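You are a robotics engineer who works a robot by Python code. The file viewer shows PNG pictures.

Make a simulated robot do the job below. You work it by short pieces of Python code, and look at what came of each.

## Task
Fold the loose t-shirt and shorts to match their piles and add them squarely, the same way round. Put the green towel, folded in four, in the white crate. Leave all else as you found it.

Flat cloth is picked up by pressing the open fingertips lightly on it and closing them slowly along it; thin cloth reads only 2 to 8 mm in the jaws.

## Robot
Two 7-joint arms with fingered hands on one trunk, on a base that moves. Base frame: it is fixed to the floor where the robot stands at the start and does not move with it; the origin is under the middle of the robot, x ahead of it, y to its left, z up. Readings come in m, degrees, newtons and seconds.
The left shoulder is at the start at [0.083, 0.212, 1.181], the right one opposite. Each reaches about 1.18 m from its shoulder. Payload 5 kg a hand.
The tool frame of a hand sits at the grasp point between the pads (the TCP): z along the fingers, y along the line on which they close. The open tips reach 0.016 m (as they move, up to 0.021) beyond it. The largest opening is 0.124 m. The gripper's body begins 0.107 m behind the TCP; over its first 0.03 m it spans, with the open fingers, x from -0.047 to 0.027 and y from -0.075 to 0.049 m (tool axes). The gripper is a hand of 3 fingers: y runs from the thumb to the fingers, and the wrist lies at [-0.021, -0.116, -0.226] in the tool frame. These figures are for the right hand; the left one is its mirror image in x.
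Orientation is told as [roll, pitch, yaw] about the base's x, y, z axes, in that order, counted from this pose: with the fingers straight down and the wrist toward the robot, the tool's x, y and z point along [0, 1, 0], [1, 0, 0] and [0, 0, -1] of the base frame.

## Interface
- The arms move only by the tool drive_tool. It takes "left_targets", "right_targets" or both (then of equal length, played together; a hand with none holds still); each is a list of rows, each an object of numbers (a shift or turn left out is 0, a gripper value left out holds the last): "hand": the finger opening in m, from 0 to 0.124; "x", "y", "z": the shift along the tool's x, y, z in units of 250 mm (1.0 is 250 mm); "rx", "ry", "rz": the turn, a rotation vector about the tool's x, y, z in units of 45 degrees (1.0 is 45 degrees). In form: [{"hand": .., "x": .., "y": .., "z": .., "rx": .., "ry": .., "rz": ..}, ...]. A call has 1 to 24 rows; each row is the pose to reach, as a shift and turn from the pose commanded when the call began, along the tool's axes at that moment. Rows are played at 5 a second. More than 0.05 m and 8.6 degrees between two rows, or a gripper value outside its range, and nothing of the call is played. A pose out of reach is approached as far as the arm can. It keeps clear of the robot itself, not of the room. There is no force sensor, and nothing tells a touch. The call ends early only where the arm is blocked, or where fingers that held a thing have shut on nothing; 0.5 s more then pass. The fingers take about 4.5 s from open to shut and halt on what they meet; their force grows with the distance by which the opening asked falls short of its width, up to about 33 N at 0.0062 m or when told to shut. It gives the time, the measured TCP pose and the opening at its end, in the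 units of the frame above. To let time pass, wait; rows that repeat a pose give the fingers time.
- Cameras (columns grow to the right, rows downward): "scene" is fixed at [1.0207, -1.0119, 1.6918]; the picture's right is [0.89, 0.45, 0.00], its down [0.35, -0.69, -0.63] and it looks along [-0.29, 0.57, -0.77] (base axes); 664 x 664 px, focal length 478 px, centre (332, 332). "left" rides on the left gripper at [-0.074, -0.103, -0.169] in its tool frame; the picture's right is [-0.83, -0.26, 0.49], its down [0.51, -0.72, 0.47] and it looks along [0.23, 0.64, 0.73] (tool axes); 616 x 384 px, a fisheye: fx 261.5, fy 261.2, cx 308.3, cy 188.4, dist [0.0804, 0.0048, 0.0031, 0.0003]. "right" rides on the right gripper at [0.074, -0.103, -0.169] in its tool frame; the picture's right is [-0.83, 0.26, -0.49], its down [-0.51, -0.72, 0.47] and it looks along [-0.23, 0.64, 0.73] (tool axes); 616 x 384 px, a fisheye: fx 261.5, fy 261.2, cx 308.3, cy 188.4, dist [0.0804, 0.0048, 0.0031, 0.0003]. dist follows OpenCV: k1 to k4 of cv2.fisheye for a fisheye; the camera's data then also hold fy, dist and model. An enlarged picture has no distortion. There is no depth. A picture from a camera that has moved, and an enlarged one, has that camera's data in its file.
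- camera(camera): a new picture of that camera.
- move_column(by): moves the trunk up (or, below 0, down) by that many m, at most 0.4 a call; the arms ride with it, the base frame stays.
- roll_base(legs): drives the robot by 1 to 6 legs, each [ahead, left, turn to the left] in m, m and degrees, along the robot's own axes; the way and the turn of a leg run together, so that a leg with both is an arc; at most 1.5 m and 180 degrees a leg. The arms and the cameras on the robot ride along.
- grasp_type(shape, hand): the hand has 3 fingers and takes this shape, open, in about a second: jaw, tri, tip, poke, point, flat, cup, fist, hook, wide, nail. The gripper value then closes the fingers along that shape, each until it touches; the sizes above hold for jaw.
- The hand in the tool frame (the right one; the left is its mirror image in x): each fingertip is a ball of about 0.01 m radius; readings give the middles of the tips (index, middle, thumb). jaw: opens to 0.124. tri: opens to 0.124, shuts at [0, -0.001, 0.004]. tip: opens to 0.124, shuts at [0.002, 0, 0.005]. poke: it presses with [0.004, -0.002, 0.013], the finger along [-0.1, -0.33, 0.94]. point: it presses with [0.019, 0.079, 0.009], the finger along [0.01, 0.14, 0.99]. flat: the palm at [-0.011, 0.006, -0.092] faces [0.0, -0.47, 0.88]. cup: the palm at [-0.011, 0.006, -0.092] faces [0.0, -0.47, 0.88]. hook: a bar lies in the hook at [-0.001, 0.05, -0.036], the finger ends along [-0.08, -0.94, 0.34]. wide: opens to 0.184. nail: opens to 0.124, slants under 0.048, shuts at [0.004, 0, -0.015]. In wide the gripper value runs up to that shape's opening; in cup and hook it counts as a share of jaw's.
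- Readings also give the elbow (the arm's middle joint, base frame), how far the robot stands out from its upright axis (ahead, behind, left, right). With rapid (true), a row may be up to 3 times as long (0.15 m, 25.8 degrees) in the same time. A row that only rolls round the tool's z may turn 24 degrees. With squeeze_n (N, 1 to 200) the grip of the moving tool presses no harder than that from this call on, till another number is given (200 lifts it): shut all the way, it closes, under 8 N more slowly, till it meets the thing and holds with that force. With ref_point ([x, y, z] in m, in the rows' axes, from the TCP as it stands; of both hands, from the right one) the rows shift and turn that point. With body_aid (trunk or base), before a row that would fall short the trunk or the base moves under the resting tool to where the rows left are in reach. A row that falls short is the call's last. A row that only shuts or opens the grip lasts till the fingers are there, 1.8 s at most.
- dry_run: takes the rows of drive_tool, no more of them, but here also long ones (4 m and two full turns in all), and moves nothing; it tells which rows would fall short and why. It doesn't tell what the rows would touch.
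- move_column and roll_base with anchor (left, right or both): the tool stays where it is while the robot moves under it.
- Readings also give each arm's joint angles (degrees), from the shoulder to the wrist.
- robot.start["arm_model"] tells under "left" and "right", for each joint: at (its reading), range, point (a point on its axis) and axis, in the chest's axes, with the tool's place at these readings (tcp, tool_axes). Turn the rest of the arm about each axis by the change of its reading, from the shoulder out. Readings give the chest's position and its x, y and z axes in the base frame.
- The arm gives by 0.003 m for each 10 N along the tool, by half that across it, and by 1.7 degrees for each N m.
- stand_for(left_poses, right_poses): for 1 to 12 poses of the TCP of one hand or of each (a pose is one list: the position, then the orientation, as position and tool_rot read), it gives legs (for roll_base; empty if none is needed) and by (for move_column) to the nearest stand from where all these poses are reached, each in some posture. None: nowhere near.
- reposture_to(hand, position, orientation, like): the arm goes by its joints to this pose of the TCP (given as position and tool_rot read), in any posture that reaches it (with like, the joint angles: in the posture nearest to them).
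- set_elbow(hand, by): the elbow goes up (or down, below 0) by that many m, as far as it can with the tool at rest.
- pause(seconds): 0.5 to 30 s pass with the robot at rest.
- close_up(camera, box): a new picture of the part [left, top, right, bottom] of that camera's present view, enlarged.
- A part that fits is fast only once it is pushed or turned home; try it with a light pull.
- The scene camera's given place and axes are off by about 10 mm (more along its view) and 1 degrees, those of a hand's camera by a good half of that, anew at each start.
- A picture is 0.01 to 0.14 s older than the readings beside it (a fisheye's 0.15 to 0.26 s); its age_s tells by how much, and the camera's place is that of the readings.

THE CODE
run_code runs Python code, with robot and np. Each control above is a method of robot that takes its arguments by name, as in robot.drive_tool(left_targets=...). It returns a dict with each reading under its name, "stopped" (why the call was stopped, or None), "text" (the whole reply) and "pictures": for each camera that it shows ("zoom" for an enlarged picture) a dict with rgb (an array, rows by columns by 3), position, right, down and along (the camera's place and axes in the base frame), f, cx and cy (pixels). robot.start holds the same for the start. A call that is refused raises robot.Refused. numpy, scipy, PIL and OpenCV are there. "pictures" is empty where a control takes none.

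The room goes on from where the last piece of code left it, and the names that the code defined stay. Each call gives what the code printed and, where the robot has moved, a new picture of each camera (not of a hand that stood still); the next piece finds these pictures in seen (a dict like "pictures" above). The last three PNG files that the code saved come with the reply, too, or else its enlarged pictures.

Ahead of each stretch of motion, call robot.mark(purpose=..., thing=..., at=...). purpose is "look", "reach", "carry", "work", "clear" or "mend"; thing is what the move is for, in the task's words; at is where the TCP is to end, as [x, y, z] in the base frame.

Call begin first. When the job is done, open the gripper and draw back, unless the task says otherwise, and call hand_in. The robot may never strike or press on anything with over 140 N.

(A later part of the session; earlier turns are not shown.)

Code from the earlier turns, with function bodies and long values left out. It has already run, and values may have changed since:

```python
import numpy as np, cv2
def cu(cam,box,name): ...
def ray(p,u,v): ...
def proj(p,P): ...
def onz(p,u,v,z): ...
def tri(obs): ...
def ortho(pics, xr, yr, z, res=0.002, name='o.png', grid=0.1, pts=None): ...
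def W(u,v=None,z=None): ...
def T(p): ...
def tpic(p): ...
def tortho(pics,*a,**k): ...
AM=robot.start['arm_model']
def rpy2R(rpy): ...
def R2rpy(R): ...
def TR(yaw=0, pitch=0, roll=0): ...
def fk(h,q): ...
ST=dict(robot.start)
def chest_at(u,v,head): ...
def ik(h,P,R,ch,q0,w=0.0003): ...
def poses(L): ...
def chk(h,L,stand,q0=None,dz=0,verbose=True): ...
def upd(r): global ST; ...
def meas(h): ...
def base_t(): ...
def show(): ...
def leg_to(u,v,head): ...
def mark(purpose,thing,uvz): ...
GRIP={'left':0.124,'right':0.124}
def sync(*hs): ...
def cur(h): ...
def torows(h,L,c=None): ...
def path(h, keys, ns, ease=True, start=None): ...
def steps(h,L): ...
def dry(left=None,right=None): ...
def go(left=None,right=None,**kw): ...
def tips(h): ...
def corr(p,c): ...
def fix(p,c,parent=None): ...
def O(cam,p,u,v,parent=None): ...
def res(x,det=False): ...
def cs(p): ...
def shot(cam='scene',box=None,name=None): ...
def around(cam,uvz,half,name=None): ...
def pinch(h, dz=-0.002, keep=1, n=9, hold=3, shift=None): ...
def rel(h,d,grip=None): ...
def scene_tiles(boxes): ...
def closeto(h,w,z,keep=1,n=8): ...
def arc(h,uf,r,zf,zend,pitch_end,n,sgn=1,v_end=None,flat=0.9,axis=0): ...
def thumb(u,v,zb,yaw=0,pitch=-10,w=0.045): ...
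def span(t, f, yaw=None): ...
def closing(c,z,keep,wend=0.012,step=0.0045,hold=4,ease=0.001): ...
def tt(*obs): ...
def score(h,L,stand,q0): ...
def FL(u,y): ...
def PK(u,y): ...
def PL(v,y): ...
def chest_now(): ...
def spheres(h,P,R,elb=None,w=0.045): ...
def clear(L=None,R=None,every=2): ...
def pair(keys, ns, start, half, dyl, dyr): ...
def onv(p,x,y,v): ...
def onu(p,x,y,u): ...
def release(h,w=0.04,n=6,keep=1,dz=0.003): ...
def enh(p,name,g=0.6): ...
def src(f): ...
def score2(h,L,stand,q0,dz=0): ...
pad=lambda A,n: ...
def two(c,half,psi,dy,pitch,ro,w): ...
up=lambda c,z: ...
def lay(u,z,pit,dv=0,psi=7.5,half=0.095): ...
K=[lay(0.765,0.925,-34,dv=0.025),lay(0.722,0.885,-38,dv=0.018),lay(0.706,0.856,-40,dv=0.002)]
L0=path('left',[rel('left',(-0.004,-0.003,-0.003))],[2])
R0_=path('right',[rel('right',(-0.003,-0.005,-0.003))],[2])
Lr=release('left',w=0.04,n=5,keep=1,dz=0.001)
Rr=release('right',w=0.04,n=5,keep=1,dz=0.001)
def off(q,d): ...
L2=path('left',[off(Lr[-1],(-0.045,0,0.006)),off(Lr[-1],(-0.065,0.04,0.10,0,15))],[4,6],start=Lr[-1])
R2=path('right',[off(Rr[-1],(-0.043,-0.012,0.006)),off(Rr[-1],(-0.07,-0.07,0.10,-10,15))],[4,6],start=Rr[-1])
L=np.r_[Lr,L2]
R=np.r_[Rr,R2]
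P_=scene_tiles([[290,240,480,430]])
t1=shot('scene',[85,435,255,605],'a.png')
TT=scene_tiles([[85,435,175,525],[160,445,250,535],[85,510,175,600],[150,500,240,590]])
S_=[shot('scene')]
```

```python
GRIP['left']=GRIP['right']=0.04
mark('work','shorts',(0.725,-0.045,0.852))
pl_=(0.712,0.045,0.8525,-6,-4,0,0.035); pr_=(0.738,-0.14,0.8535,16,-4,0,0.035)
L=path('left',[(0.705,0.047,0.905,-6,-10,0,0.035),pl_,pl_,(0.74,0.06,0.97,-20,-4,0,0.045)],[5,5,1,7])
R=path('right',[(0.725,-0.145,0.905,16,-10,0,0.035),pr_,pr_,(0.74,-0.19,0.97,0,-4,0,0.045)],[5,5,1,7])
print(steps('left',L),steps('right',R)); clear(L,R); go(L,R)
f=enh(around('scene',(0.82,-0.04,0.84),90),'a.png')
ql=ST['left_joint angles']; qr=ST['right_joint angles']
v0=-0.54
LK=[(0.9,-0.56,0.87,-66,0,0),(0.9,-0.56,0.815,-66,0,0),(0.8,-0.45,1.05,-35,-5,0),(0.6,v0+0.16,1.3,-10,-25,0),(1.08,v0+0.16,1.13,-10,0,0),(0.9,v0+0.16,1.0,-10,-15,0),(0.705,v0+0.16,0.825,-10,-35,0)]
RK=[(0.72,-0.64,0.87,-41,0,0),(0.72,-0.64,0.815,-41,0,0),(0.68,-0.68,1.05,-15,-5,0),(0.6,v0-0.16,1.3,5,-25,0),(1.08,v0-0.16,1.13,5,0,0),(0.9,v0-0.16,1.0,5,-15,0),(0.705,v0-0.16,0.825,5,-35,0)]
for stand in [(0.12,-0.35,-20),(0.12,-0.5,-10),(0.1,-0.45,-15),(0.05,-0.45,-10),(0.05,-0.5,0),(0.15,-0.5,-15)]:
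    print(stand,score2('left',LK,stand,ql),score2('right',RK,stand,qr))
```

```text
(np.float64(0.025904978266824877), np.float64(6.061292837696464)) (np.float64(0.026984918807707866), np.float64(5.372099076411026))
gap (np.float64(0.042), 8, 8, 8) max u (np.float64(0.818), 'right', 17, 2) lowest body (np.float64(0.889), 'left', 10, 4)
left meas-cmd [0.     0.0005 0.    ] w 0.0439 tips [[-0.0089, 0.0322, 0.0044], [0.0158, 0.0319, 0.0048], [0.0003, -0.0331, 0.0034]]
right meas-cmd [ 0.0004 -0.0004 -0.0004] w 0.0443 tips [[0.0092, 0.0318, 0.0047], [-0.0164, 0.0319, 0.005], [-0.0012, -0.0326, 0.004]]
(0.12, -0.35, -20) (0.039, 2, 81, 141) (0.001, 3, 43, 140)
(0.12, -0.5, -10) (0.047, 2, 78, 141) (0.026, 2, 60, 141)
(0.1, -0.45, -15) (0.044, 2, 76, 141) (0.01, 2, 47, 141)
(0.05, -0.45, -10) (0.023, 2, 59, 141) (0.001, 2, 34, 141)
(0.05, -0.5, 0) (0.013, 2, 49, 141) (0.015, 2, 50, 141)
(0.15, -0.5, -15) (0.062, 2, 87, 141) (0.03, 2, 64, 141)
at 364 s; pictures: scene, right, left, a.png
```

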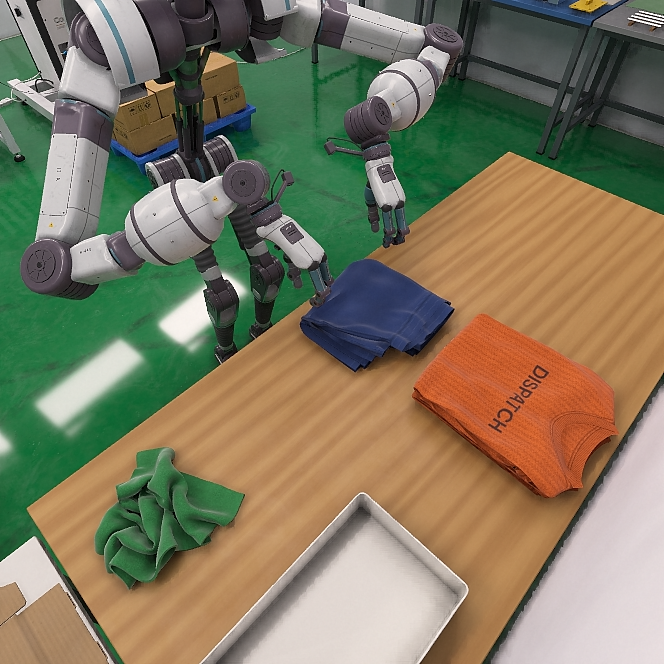

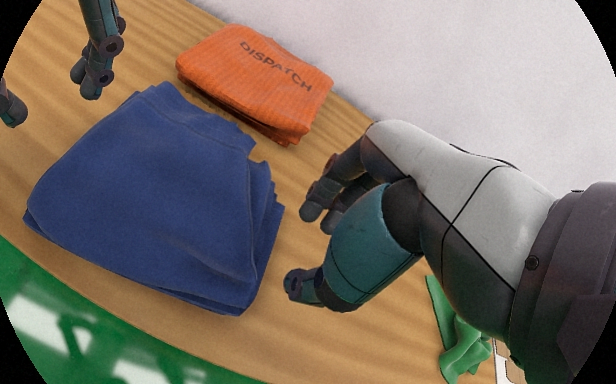

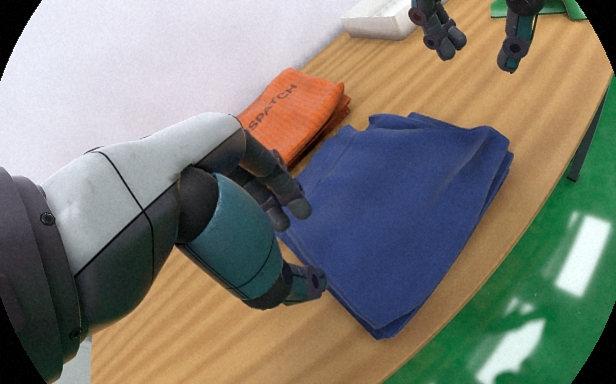

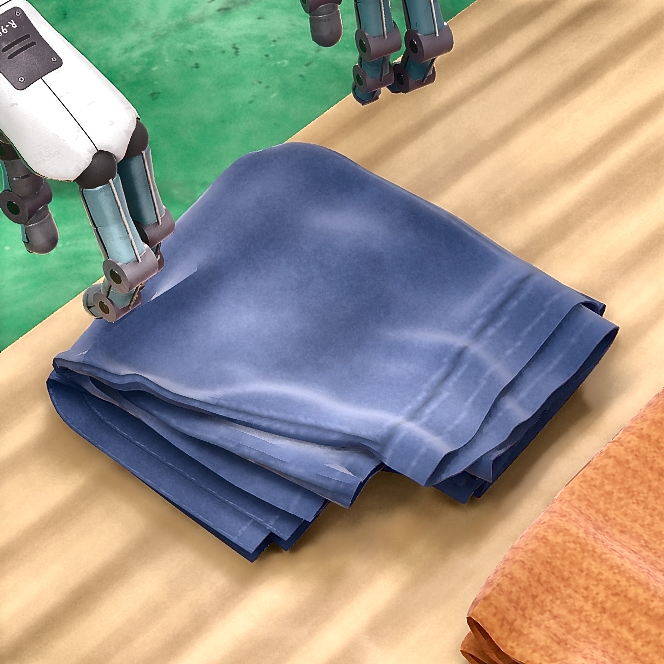

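```python
def seq(u_h,z_h,p_h):
    LK=[(0.9,-0.56,0.87,-66,0,0),(0.9,-0.56,0.815,-66,0,0),(0.8,-0.45,1.05,-35,-5,0),(u_h,v0+0.16,z_h,-10,p_h,0),(0.85,v0+0.16,1.25,-10,-10,0),(1.05,v0+0.16,1.13,-10,0,0),(0.9,v0+0.16,1.0,-10,-15,0),(0.705,v0+0.16,0.825,-10,-35,0)]
    RK=[(0.72,-0.64,0.87,-41,0,0),(0.72,-0.64,0.815,-41,0,0),(0.68,-0.68,1.05,-15,-5,0),(u_h,v0-0.16,z_h,5,p_h,0),(0.85,v0-0.16,1.25,5,-10,0),(1.05,v0-0.16,1.13,5,0,0),(0.9,v0-0.16,1.0,5,-15,0),(0.705,v0-0.16,0.825,5,-35,0)]
    return LK,RK
for stand in [(0.08,-0.45,-10),(0.05,-0.5,-5),(0.05,-0.54,0)]:
  for hh in [(0.70,1.42,-15),(0.70,1.42,-35),(0.62,1.3,-10)]:
    LK,RK=seq(*hh); print(stand,hh,score2('left',LK,stand,ql),score2('right',RK,stand,qr))
LK,RK=seq(0.7,1.42,-25); chk('left',LK,(0.05,-0.5,-5),ql); chk('right',RK,(0.05,-0.5,-5),qr); print(AM['left']['range'],AM['right']['range'])
```

```text
(0.08, -0.45, -10) (0.7, 1.42, -15) (0.0, 3, 74, 126) (0.0, 2, 57, 130)
(0.08, -0.45, -10) (0.7, 1.42, -35) (0.0, 5, 74, 138) (0.0, 6, 57, 130)
(0.08, -0.45, -10) (0.62, 1.3, -10) (0.001, 2, 74, 141) (0.0, 2, 57, 134)
(0.05, -0.5, -5) (0.7, 1.42, -15) (0.0, 7, 64, 121) (0.0, 2, 54, 129)
(0.05, -0.5, -5) (0.7, 1.42, -35) (0.0, 10, 64, 133) (0.0, 4, 54, 130)
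(0.05, -0.5, -5) (0.62, 1.3, -10) (0.0, 6, 64, 137) (0.0, 2, 54, 133)
(0.05, -0.54, 0) (0.7, 1.42, -15) (0.0, 9, 59, 119) (0.0, 2, 60, 130)
(0.05, -0.54, 0) (0.7, 1.42, -35) (0.0, 12, 59, 131) (0.0, 2, 60, 132)
(0.05, -0.54, 0) (0.62, 1.3, -10) (0.0, 8, 59, 135) (0.0, 2, 60, 136)
l (0.9, -0.56, 0.87, -66, 0, 0) err 0.000 0.0 [ 80  24 -64  70  76 -58 -26] elb [ 0.53 -0.16  1.1 ]
l (0.9, -0.56, 0.815, -66, 0, 0) err 0.000 0.0 [ 78  23 -64  66  76 -54 -30] elb [ 0.53 -0.17  1.08]
l (0.8, -0.45, 1.05, -35, -5, 0) err 0.000 0.0 [ 75  43 -50 111  54 -72  24] elb [ 0.46 -0.01  1.12]
l (0.7, -0.38, 1.42, -10, -25, 0) err 0.000 0.0 [ 101   46  -37  128   53 -103   52] elb [0.5  0.01 1.28]
l (0.85, -0.38, 1.25, -10, -10, 0) err 0.000 0.0 [ 91  43 -45 108  49 -91  42] elb [ 0.5  -0.02  1.21]
l (1.05, -0.38, 1.13, -10, 0, 0) err 0.000 0.0 [ 95  26 -51  64  48 -76  21] elb [ 0.57 -0.14  1.21]
l (0.9, -0.38, 1.0, -10, -15, 0) err 0.000 0.0 [ 69  42 -48 104  29 -67  43] elb [ 0.44 -0.02  1.08]
l (0.705, -0.38, 0.825, -10, -35, 0) err 0.000 0.0 [ 26  46 -42 121 -27 -48  72] elb [0.22 0.03 0.96]
r (0.72, -0.64, 0.87, -41, 0, 0) err 0.000 0.0 [  55   23  -49  110    4 -110   79] elb [ 0.35 -0.9   0.95]
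r (0.72, -0.64, 0.815, -41, 0, 0) err 0.000 0.0 [  52   23  -51  106    2 -105   81] elb [ 0.33 -0.9   0.94]
r (0.68, -0.68, 1.05, -15, -5, 0) err 0.000 0.0 [  63   35  -41  129   23 -109   60] elb [ 0.36 -0.99  1.03]
r (0.7, -0.7000000000000001, 1.42, 5, -25, 0) err 0.000 0.0 [  93   33  -26  124   45 -108   40] elb [ 0.46 -1.    1.22]
r (0.85, -0.7000000000000001, 1.25, 5, -10, 0) err 0.000 0.0 [ 85  29 -35 103  41 -96  31] elb [ 0.47 -0.96  1.15]
r (1.05, -0.7000000000000001, 1.13, 5, 0, 0) err 0.000 0.0 [ 94  14 -40  54  38 -78  13] elb [ 0.54 -0.84  1.2 ]
r (0.9, -0.7000000000000001, 1.0, 5, -15, 0) err 0.000 0.0 [ 64  29 -37  98  25 -70  29] elb [ 0.38 -0.95  1.02]
r (0.705, -0.7000000000000001, 0.825, 5, -35, 0) err 0.000 0.0 [ 18  27 -22 117 -10 -38  36] elb [ 0.08 -0.92  0.88]
[[-66.0, 170.0], [-23.0, 147.0], [-147.0, 147.0], [2.0, 144.0], [-164.0, 164.0], [-115.0, 115.0], [-172.0, 172.0]] [[-66.0, 170.0], [-23.0, 147.0], [-147.0, 147.0], [2.0, 144.0], [-164.0, 164.0], [-115.0, 115.0], [-172.0, 172.0]]
at 364 s; pictures: none, as the robot has not moved
```

```python
mark('reach','green towel',(0.80,-0.60,0.90))
upd(robot.roll_base(legs=[leg_to(0.08,-0.45,-15)])); sync(); show()
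pl0=shot('left'); pr0=shot('right')
a0=around('right',(0.80,-0.62,0.82),110,'a.png'); b0=around('left',(0.82,-0.62,0.82),110,'b.png')
L=path('left',[(0.895,-0.565,0.90,-66,-2,0,0.05)],[9]); R=path('right',[(0.715,-0.635,0.90,-36,-2,0,0.05)],[9])
print(steps('left',L),steps('right',R)); clear(L,R); dry(L,R)
```

```text
left uvz [ 0.6963 -0.4846  0.9704] yaw,pitch,roll [-28.6  -4.2  -0.1] w 0.0439 q [ 82  56 -76 131  36 -72  64] elb [0.54 0.04 1.18]
right uvz [ 0.6577 -0.7319  0.9698] yaw,pitch,roll [-8.8 -3.8  0. ] w 0.0443 q [ 56  42 -44 128  27 -90  50] elb [ 0.23 -1.02  1.02]
base [  0.0842  -0.4515 -15.    ] chest [ 0.1137 -0.4587  1.3164] t 369.4
(np.float64(0.03744679346421072), np.float64(6.217527935296513)) (np.float64(0.021987963208761133), np.float64(4.524547357868374))
gap (np.float64(0.05), 4, 8, 8) max u (np.float64(0.946), 'left', 8, 2) lowest body (np.float64(0.887), 'right', 8, 14)
every row is in reach
left fingertips at the last pose, as now bent (base frame): [[0.689, -0.832, 0.896], [0.713, -0.829, 0.896], [0.689, -0.767, 0.896]]
right fingertips at the last pose, as now bent (base frame): [[0.527, -0.834, 0.896], [0.508, -0.849, 0.896], [0.48, -0.789, 0.895]]
at 369 s; pictures: scene, right, left, a.png, b.png
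```

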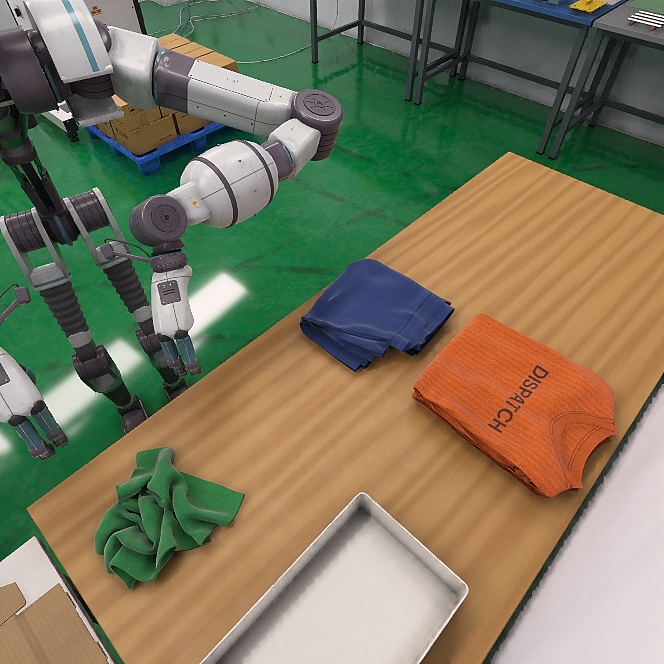

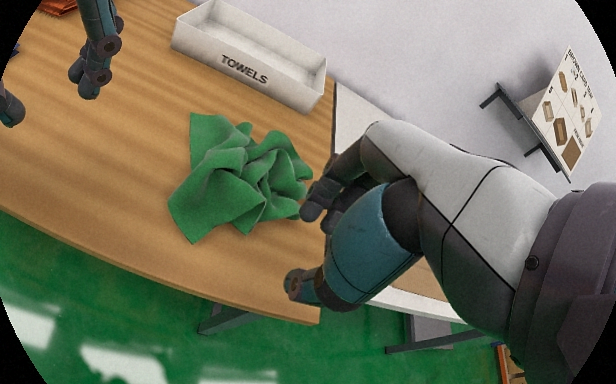

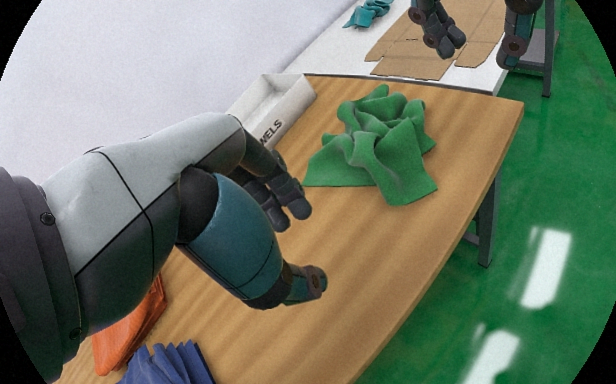

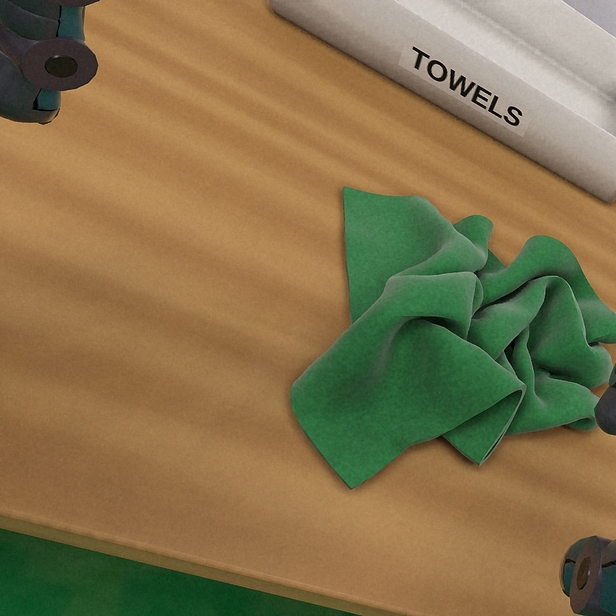

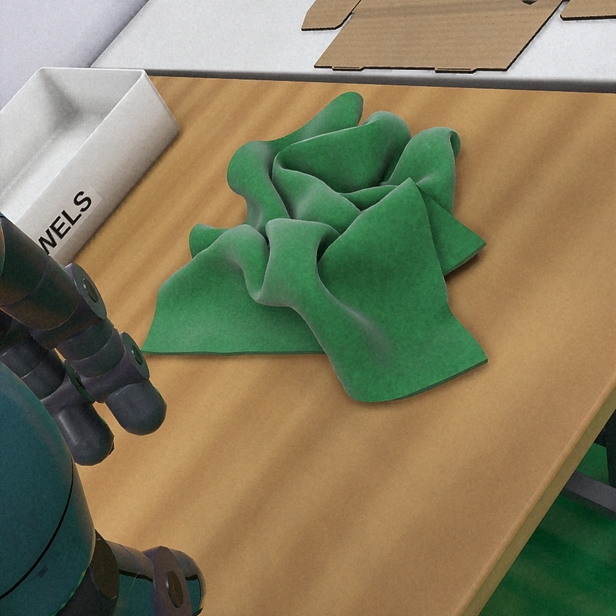

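```python
a1=enh(around('left',(0.77,-0.61,0.82),42),'a.png'); b1=enh(around('right',(0.76,-0.66,0.82),50),'b.png'); c1=enh(around('scene',(0.76,-0.64,0.82),42),'c.png')
print('A',tt((a0,344,186),(b0,140,350),(t1,625,232))); print('B',tt((a0,352,488),(b0,487,362),(t1,203,68))); print('D',tt((a0,480,465),(b0,487,243),(t1,120,197)))
print('peak',tt((a0,525,385),(b0,413,180),(t1,130,253)))
```

```text
A (array([ 0.924 , -0.5529,  0.8075]), [0.0025, 0.0028, 0.0033])
B (array([ 0.6976, -0.6483,  0.8042]), [0.0031, 0.002, 0.0049])
D (array([ 0.7335, -0.7137,  0.8156]), [0.0029, 0.0028, 0.0053])
peak (array([ 0.7805, -0.7221,  0.8487]), [0.0006, 0.0037, 0.0041])
at 369 s; pictures: a.png, b.png, c.png
```

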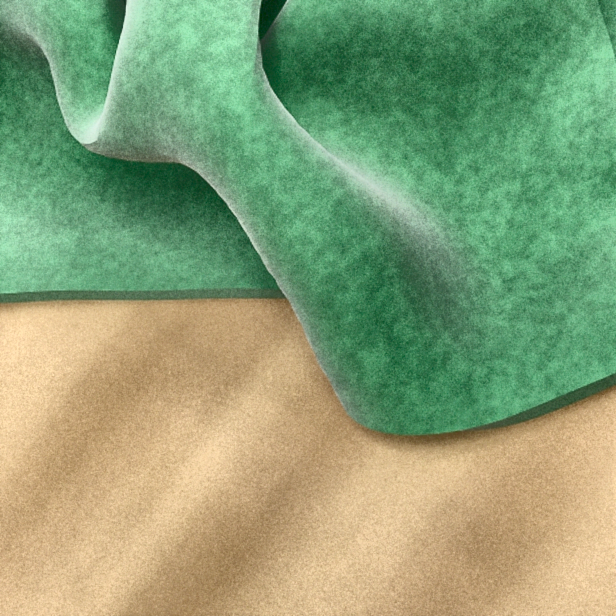

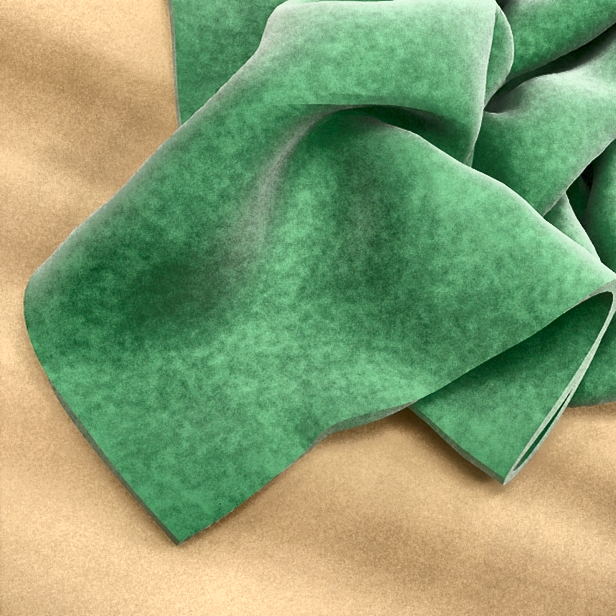

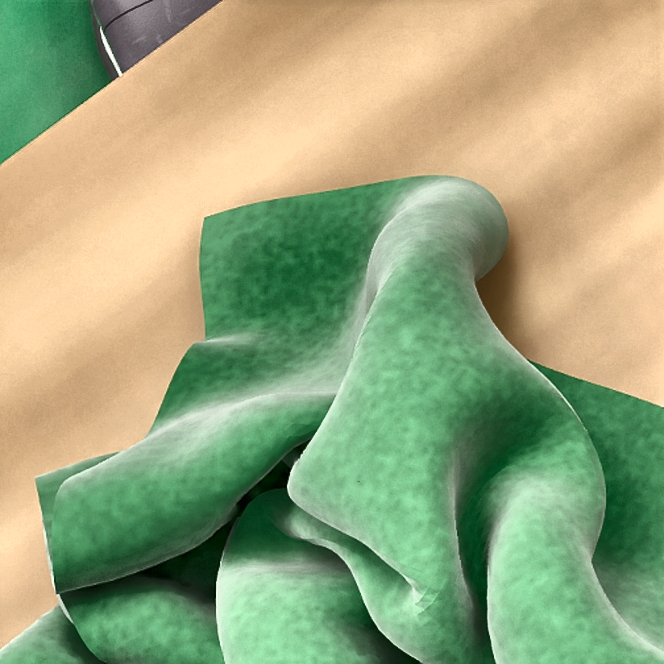

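```python
cA=(0.906,-0.5795,0.8135,-66,-2,0,0.046); cB=(0.729,-0.638,0.8155,-40,-7,0,0.046)
mark('reach','green towel',cA[:3])
L=path('left',[(0.83,-0.52,0.94,-52,-3,0,0.046),up(cA,0.875)],[6,6]); R=path('right',[(0.69,-0.69,0.94,-26,-5,0,0.046),up(cB,0.875)],[6,6])
print(steps('left',L),steps('right',R)); clear(L,R); go(L,R)
pl=shot('left'); pr=shot('right')
pts=[]
tortho([pl],(0.80,1.0),(-0.68,-0.48),0.804,0.0004,'a.png',grid=0.02)
tortho([pr],(0.64,0.84),(-0.74,-0.54),0.804,0.0004,'b.png',grid=0.02)
print(T(tips('left')[0]),T(tips('left')[1]),T(tips('left')[2])); print(T(tips('right')[0]),T(tips('right')[1]),T(tips('right')[2]))
```

```text
(np.float64(0.03151556870529502), np.float64(5.232989708071703)) (np.float64(0.020508087437317923), np.float64(3.7919529165039085))
gap (np.float64(0.066), 8, 8, 8) max u (np.float64(0.957), 'left', 11, 2) lowest body (np.float64(0.878), 'right', 11, 14)
left meas-cmd [-0.      0.0006 -0.0001] w 0.0449 tips [[-0.0094, 0.0334, 0.0049], [0.0158, 0.0319, 0.0048], [0.0003, -0.0331, 0.0034]]
right meas-cmd [ 0.0002 -0.0001 -0.0002] w 0.046 tips [[0.0092, 0.0318, 0.0047], [-0.0157, 0.0332, 0.0052], [-0.0001, -0.033, 0.0038]]
[ 0.911  -0.6133  0.8712] [ 0.9334 -0.6017  0.8712] [ 0.8929 -0.5486  0.8703]
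[ 0.7598 -0.6517  0.8739] [ 0.7449 -0.6717  0.8736] [ 0.7044 -0.6174  0.8671]
at 372 s; pictures: scene, right, left, a.png, b.png
```

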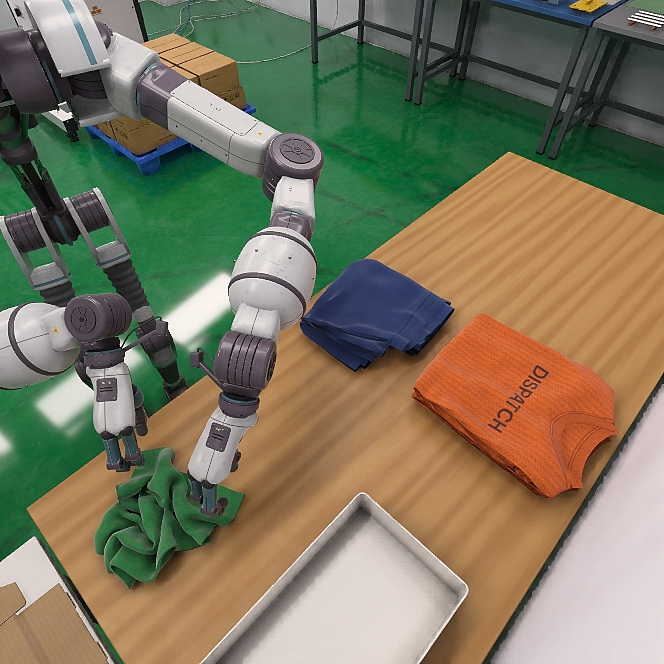

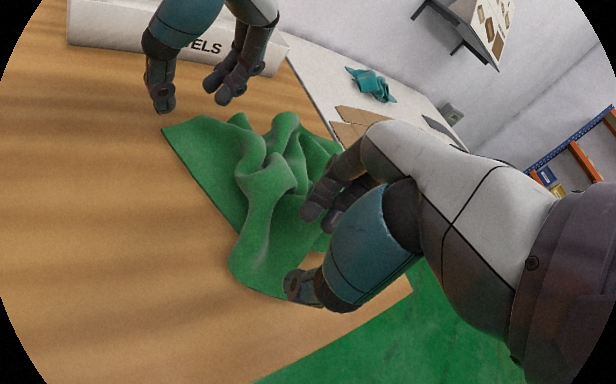

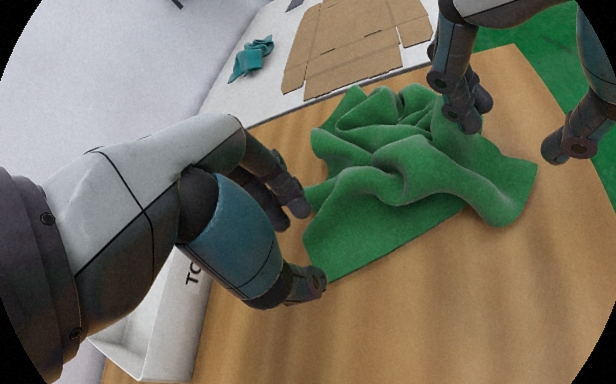

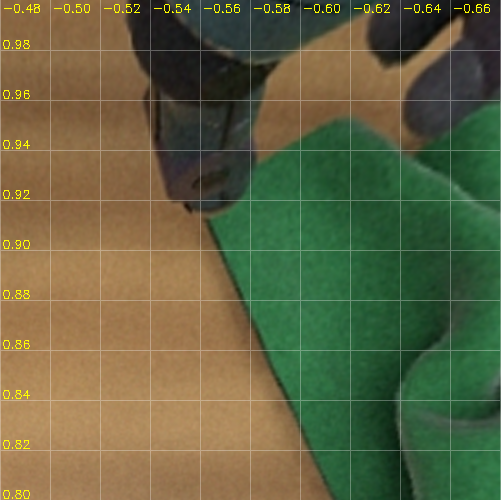

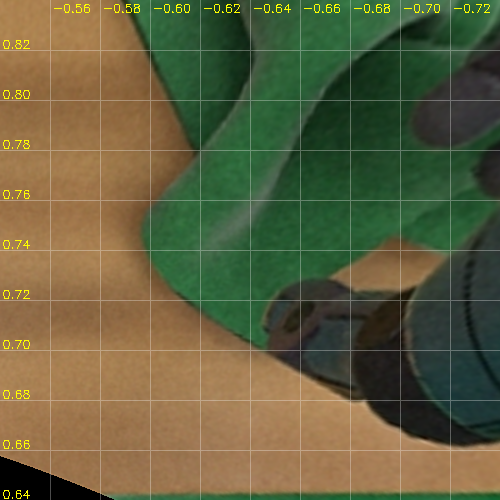

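```python
cA=(0.906,-0.582,0.8135,-66,-2,0,0.046); cB=(0.726,-0.634,0.8155,-40,-7,0,0.046)
L=path('left',[cA],[5]); R=path('right',[cB],[5])
Lc=closing(cA,0.8125,-0.5,wend=0.015); Rc=closing(cB,0.8135,-0.8,wend=0.015); Rc[:,2]=np.interp(Rc[:,6],[0.015,0.046],[0.8122,0.815])
go(np.r_[L,Lc],np.r_[R,Rc],squeeze_n=12)
mark('work','green towel',(0.70,-0.54,1.40))
L=path('left',[rel('left',(-0.003,0.006,0.05))],[4]); R=path('right',[rel('right',(-0.003,0.0,0.05))],[4]); go(L,R)
b=enh(around('left',cur('left')[:3],70),'b.png'); c=enh(around('right',cur('right')[:3],70),'c.png')
```

```text
left meas-cmd [0.0001 0.0008 0.0017] w 0.0109 tips [[-0.0085, 0.0122, 0.003], [0.0156, 0.0118, 0.0035], [-0.0014, -0.0083, 0.0013]]
right meas-cmd [-0.0007  0.0013  0.0015] w 0.0122 tips [[0.0079, 0.0132, 0.0035], [-0.0163, 0.0141, 0.0035], [-0.0004, -0.0085, 0.001]]
left meas-cmd [-0.0007  0.0005 -0.0004] w 0.0084 tips [[-0.0077, 0.0111, 0.0034], [0.0158, 0.0112, 0.0035], [-0.0005, -0.0077, 0.0023]]
right meas-cmd [-0.0006  0.0005 -0.0002] w 0.0105 tips [[0.0079, 0.0132, 0.0035], [-0.0165, 0.0134, 0.0032], [-0.0004, -0.0085, 0.001]]
at 378 s; pictures: scene, right, left, b.png, c.png
```

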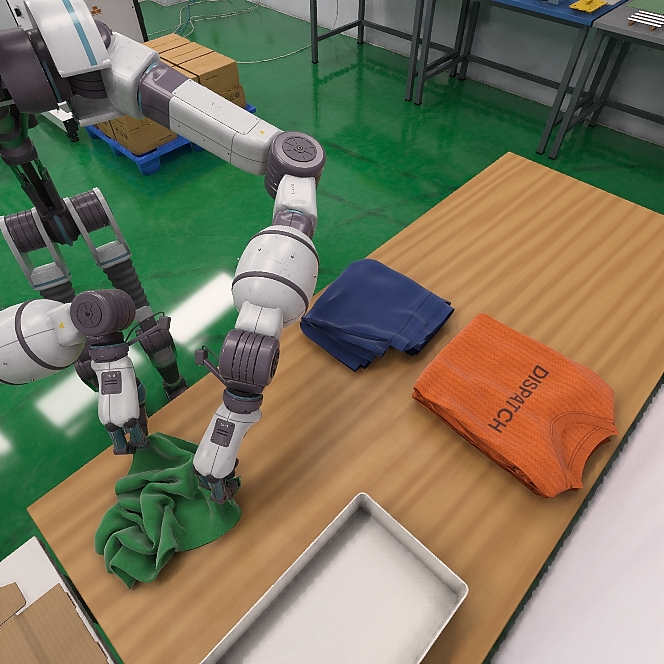

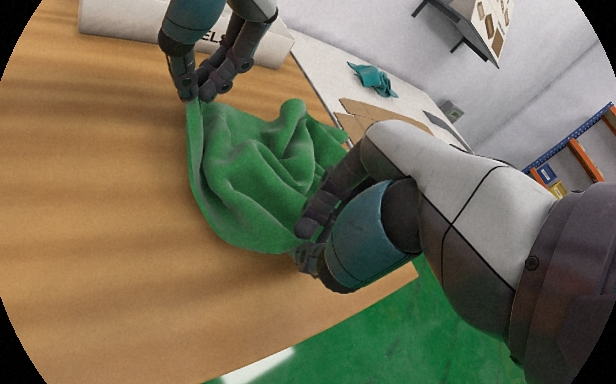

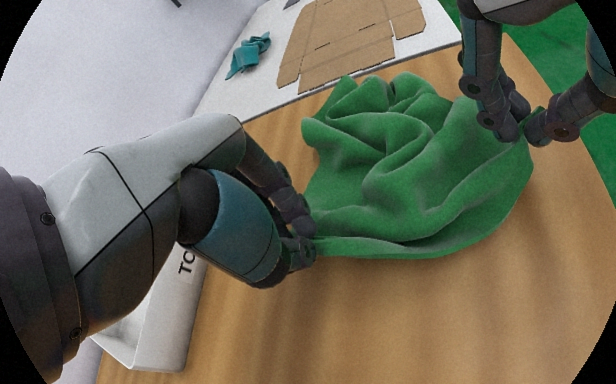

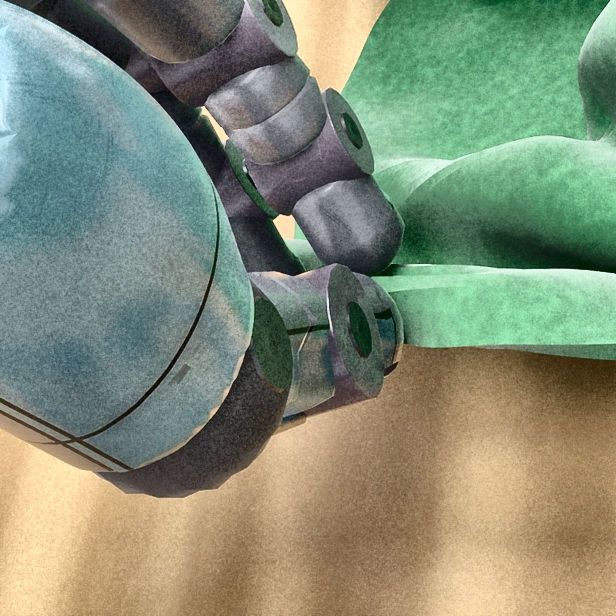

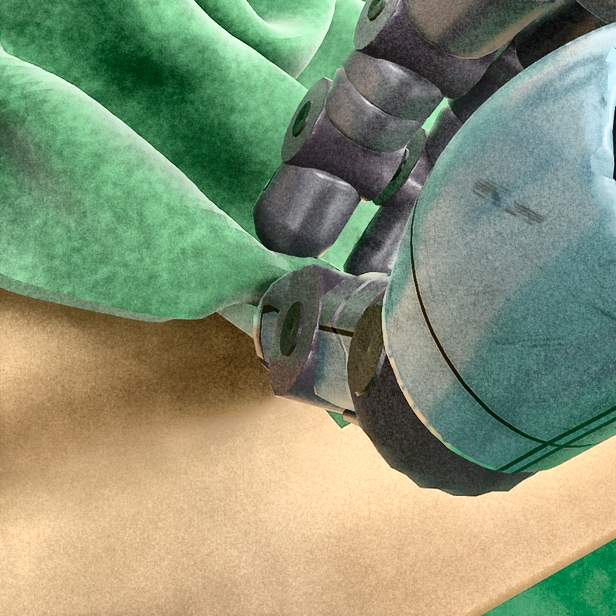

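```python
print(cur('left'),cur('right'))
def tw(u,v,z,psi,half,pit,dl=-10,dr=8):
    o=np.array([-np.sin(np.radians(psi)),np.cos(np.radians(psi)),0])*half; c=np.array([u,v,z])
    return (*(c+o),psi+dl,pit,0,0),(*(c-o),psi+dr,pit,0,0)
K=[tw(0.80,-0.58,1.02,-52,0.11,-5,-2,24),tw(0.78,-0.56,1.22,-22,0.122,-12,-8,14),tw(0.76,-0.54,1.40,0,0.13,-22)]
L=path('left',[k[0] for k in K],[7,7,8]); R=path('right',[k[1] for k in K],[7,7,8]); print(steps('left',L),steps('right',R)); clear(L,R); dry(L,R)
go(L,R)
a=shot('left',None,'a.png')
```

```text
[  0.8992  -0.5676   0.8635 -66.      -2.       0.       0.    ] [  0.7117  -0.6246   0.8622 -40.      -7.      -0.       0.    ]
(np.float64(0.03352808710490697), np.float64(3.9856133951372885)) (np.float64(0.030765688535226227), np.float64(3.380412727444965))
gap (np.float64(0.077), 2, 8, 8) max u (np.float64(0.95), 'left', 0, 2) lowest body (np.float64(0.871), 'right', 0, 14)
every row is in reach
left fingertips at the last pose, as now bent (base frame): [[0.616, -0.624, 1.401], [0.627, -0.602, 1.401], [0.603, -0.609, 1.395]]
right fingertips at the last pose, as now bent (base frame): [[0.549, -0.854, 1.401], [0.544, -0.878, 1.402], [0.526, -0.859, 1.395]]
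left meas-cmd [-0.0011  0.0007  0.0001] w 0.0069 tips [[-0.009, 0.0102, 0.0042], [0.0158, 0.0112, 0.0035], [-0.0005, -0.0077, 0.0023]]
right meas-cmd [-0.0011  0.0023  0.0008] w 0.0048 tips [[0.0086, 0.0135, 0.0045], [-0.0159, 0.0101, 0.0027], [0.0023, -0.008, 0.0016]]
at 383 s; pictures: scene, right, left, a.png
```

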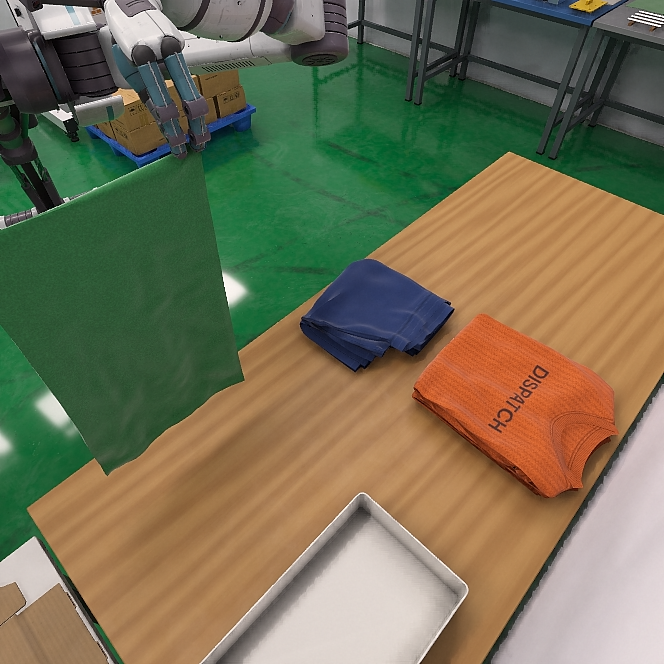

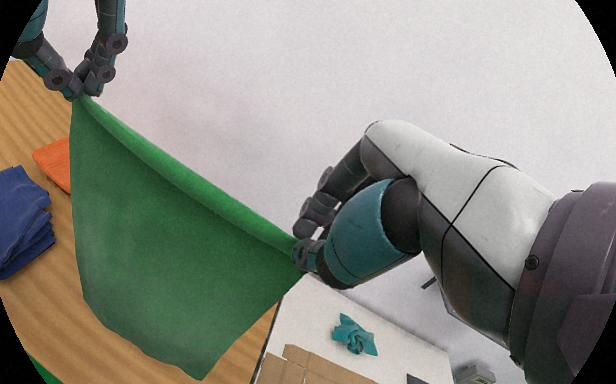

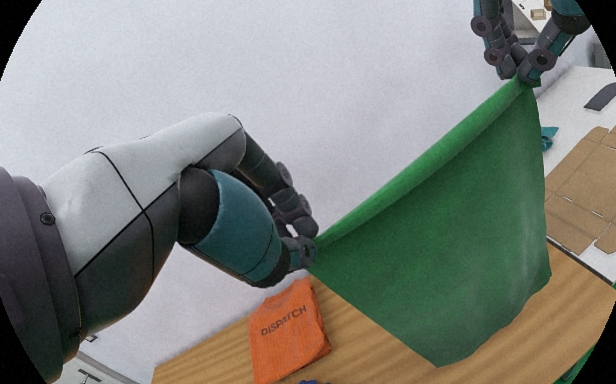

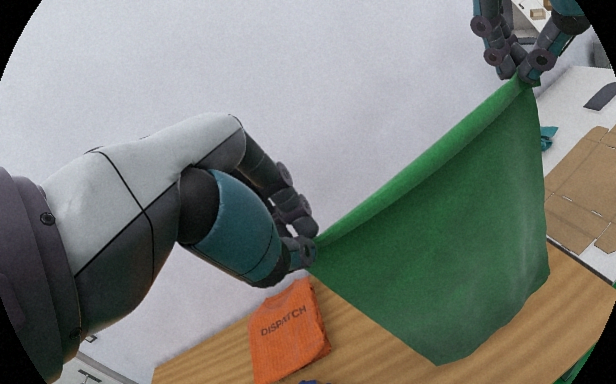

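```python
ps=shot('scene'); pl=shot('left'); pr=shot('right')
print('BL',tt((ps,244,380),(pl,438,366),(pr,84,297))); print('BR',tt((ps,107,475),(pl,551,275),(pr,201,380)))
a=enh(around('left',cur('right')[:3],35),'a.png'); b=enh(around('right',cur('left')[:3],35),'b.png'); c=enh(around('scene',cur('left')[:3],55),'c.png')
```

```text
BL (array([ 0.7916, -0.4194,  0.9224]), [0.0024, 0.0038, 0.0055])
BR (array([ 0.7849, -0.7115,  0.9459]), [0.0067, 0.0068, 0.0022])
at 385 s; pictures: a.png, b.png, c.png
```

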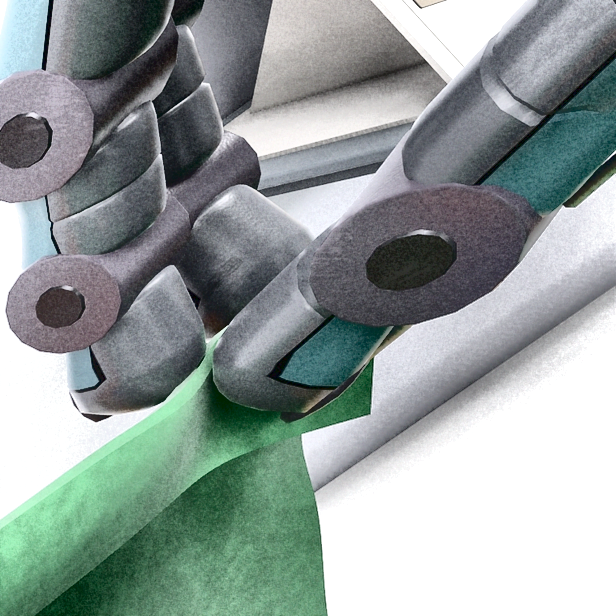

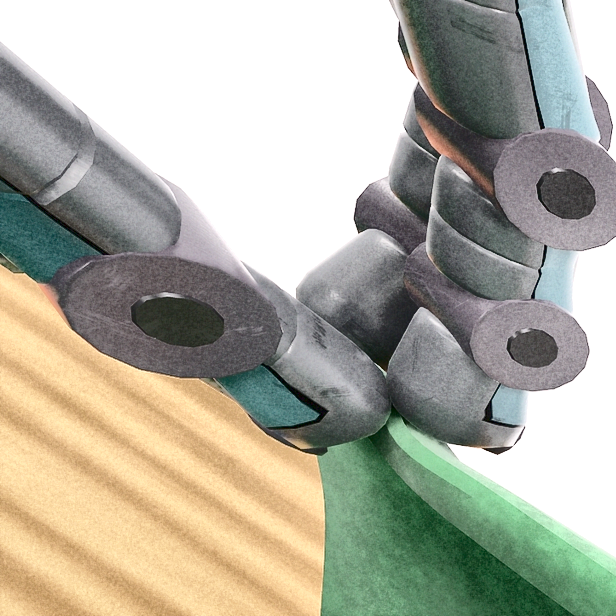

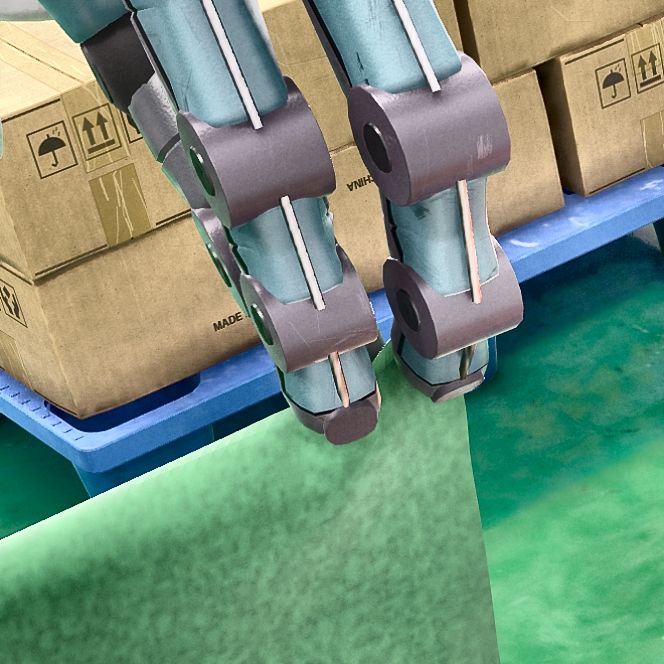

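```python
def tw2(u,z,pit,dz=0.0,du=0.0,v=-0.55,half=0.128,psi=0):
    l,r_=tw(u,v,z,psi,half,pit); l=np.array(l); r_=np.array(r_); r_[2]-=dz; r_[0]-=du; return l,r_
K=[tw2(0.93,1.36,-15,0.012),tw2(1.025,1.305,-8,0.017),tw2(0.99,1.26,-8,0.017),tw2(0.85,1.16,-10,0.017),tw2(0.69,1.065,-12,0.017)]
ns=[6,5,3,6,7]
L=path('left',[k[0] for k in K],ns); R=path('right',[k[1] for k in K],ns); print(steps('left',L),steps('right',R)); clear(L,R); dry(L[:24],R[:24])
go(L,R)
TT=scene_tiles([[90,380,260,550],[190,380,360,550],[120,480,290,650]])
tortho(TT,(0.62,1.14),(-0.82,-0.30),0.803,0.0007,'a.png',grid=0.05)
```

```text
(np.float64(0.03883030733975062), np.float64(1.8380994475138124)) (np.float64(0.03943306529935376), np.float64(1.838099447513813))
gap (np.float64(0.106), 10, 8, 8) max u (np.float64(1.1), 'right', 10, 2) lowest body (np.float64(0.957), 'right', 26, 14)
every row is in reach
left fingertips at the last pose, as now bent (base frame): [[0.588, -0.629, 1.089], [0.6, -0.607, 1.09], [0.576, -0.614, 1.088]]
right fingertips at the last pose, as now bent (base frame): [[0.523, -0.855, 1.072], [0.516, -0.879, 1.074], [0.501, -0.858, 1.071]]
left meas-cmd [0.0003 0.0004 0.0011] w 0.0069 tips [[-0.009, 0.0102, 0.0042], [0.0158, 0.0112, 0.0035], [-0.0005, -0.0077, 0.0023]]
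right meas-cmd [-0.0002  0.0018  0.0014] w 0.0048 tips [[0.0083, 0.0119, 0.0048], [-0.0159, 0.0101, 0.0027], [0.0023, -0.008, 0.0016]]
at 392 s; pictures: scene, right, left, a.png
```

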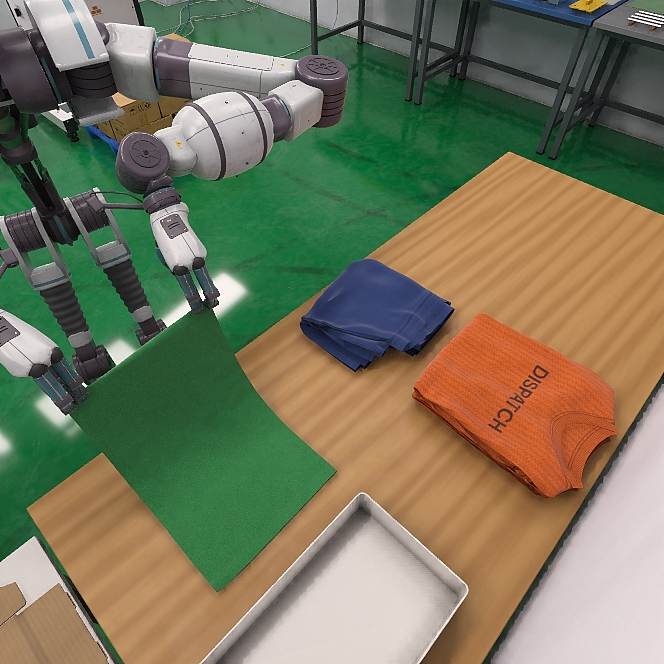

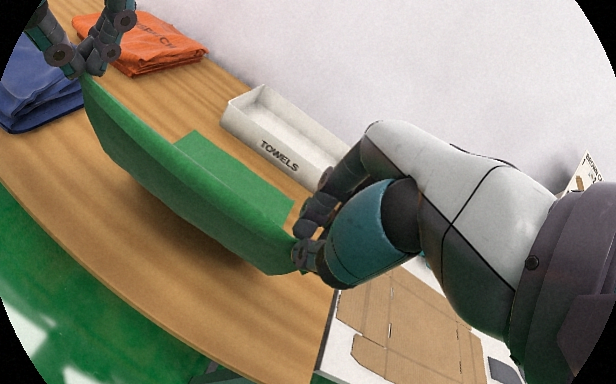

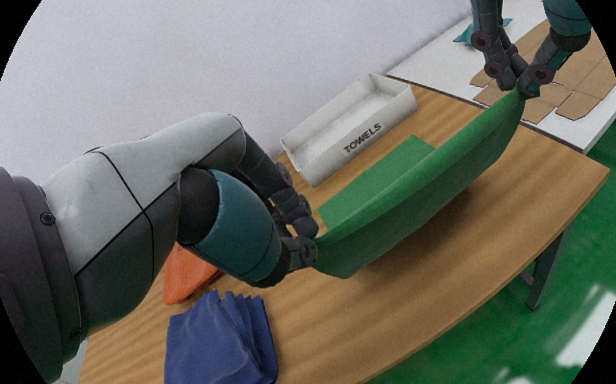

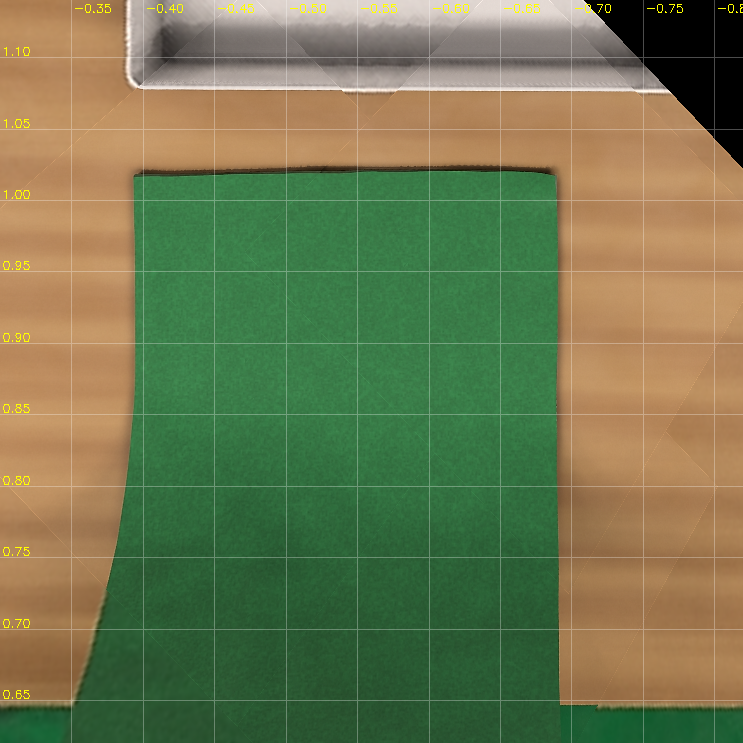

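```python
mark('work','green towel',(0.965,-0.55,0.826))
K=[tw2(0.652,1.058,-10,0.017),tw2(0.76,1.015,-2,0.015,0.003),tw2(0.87,0.94,8,0.008,0.011),tw2(0.938,0.868,15,0.003,0.016)]
ns=[4,6,6,5]
L=path('left',[k[0] for k in K],ns); R=path('right',[k[1] for k in K],ns); print(steps('left',L),steps('right',R)); clear(L,R); dry(L,R)
go(L,R)
TT=scene_tiles([[90,380,260,550],[190,380,360,550],[120,480,290,650]])
tortho(TT,(0.62,1.14),(-0.82,-0.30),0.805,0.0007,'a.png',grid=0.05)
b=enh(around('left',cur('right')[:3],70),'b.png'); c=enh(around('right',cur('left')[:3],70),'c.png')
```

```text
(np.float64(0.026195276635687194), np.float64(1.8574191852825235)) (np.float64(0.024315596195978072), np.float64(1.8574191852825224))
gap (np.float64(0.084), 20, 8, 8) max u (np.float64(1.026), 'left', 20, 3) lowest body (np.float64(0.917), 'right', 20, 4)
left hand would fall short: row 3, 4, 5 (row 3: joint 4 at its end (1 is at the shoulder); short by 0.013 m and 0.0 degrees; another posture of the arm reaches the last pose; with body_aid the robot looks for a place from which the rows are in reach)
left fingertips at the last pose, as now bent (base frame): [[0.78, -0.687, 0.861], [0.792, -0.665, 0.862], [0.768, -0.672, 0.868]]
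right fingertips at the last pose, as now bent (base frame): [[0.698, -0.908, 0.857], [0.693, -0.932, 0.86], [0.679, -0.912, 0.865]]
time_s: 393.3
left_position: [0.5204, -0.5981, 1.0628]
left_tool_rot: [-0.2, -11.6, -26.9]
left_gripper_width: 0.0069
left_shape: jaw
left_fingertips: [[-0.009, 0.0102, 0.0042], [0.0158, 0.0112, 0.0035], [-0.0005, -0.0077, 0.0023]]
left_joint angles: [92.4, 61.8, -79.7, 143.9, 32.5, -89.1, 84.7]
left_elbow: [0.526, -0.0861, 1.2389]
left hand out of reach, approached as far as the arm can: row 3 (row 3: joint 4 at its end (1 is at the shoulder); short by 0.013 m and 0.0 degrees)
right_position: [0.4344, -0.8378, 1.0448]
right_tool_rot: [0.1, -10.7, -8.6]
right_gripper_width: 0.0048
right_shape: jaw
right_fingertips: [[0.0083, 0.0119, 0.0048], [-0.0159, 0.0101, 0.0027], [0.0023, -0.008, 0.0016]]
right_joint angles: [59.1, 40.3, -41.0, 132.5, 34.6, -84.3, 38.8]
right_elbow: [-0.049, -1.047, 1.0329]
left joints allow a turn about the tool's z of: [260.0, -70.0]
right joints allow a turn about the tool's z of: [40.0, -230.0]
trunk travel left (down, up): [-0.497, 0.067]
robot x, y, heading: [-0.05, -0.4566, -31.8]
stands out: [0.68, 0.26, 0.7, 0.6]
chest position: [-0.0236, -0.4717, 1.3166]
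chest axes: [[0.8, -0.4935, -0.3412], [0.525, 0.8511, 0.0], [0.2904, -0.1792, 0.94]]
at 394 s; pictures: scene, right, left, a.png, b.png, c.png
```

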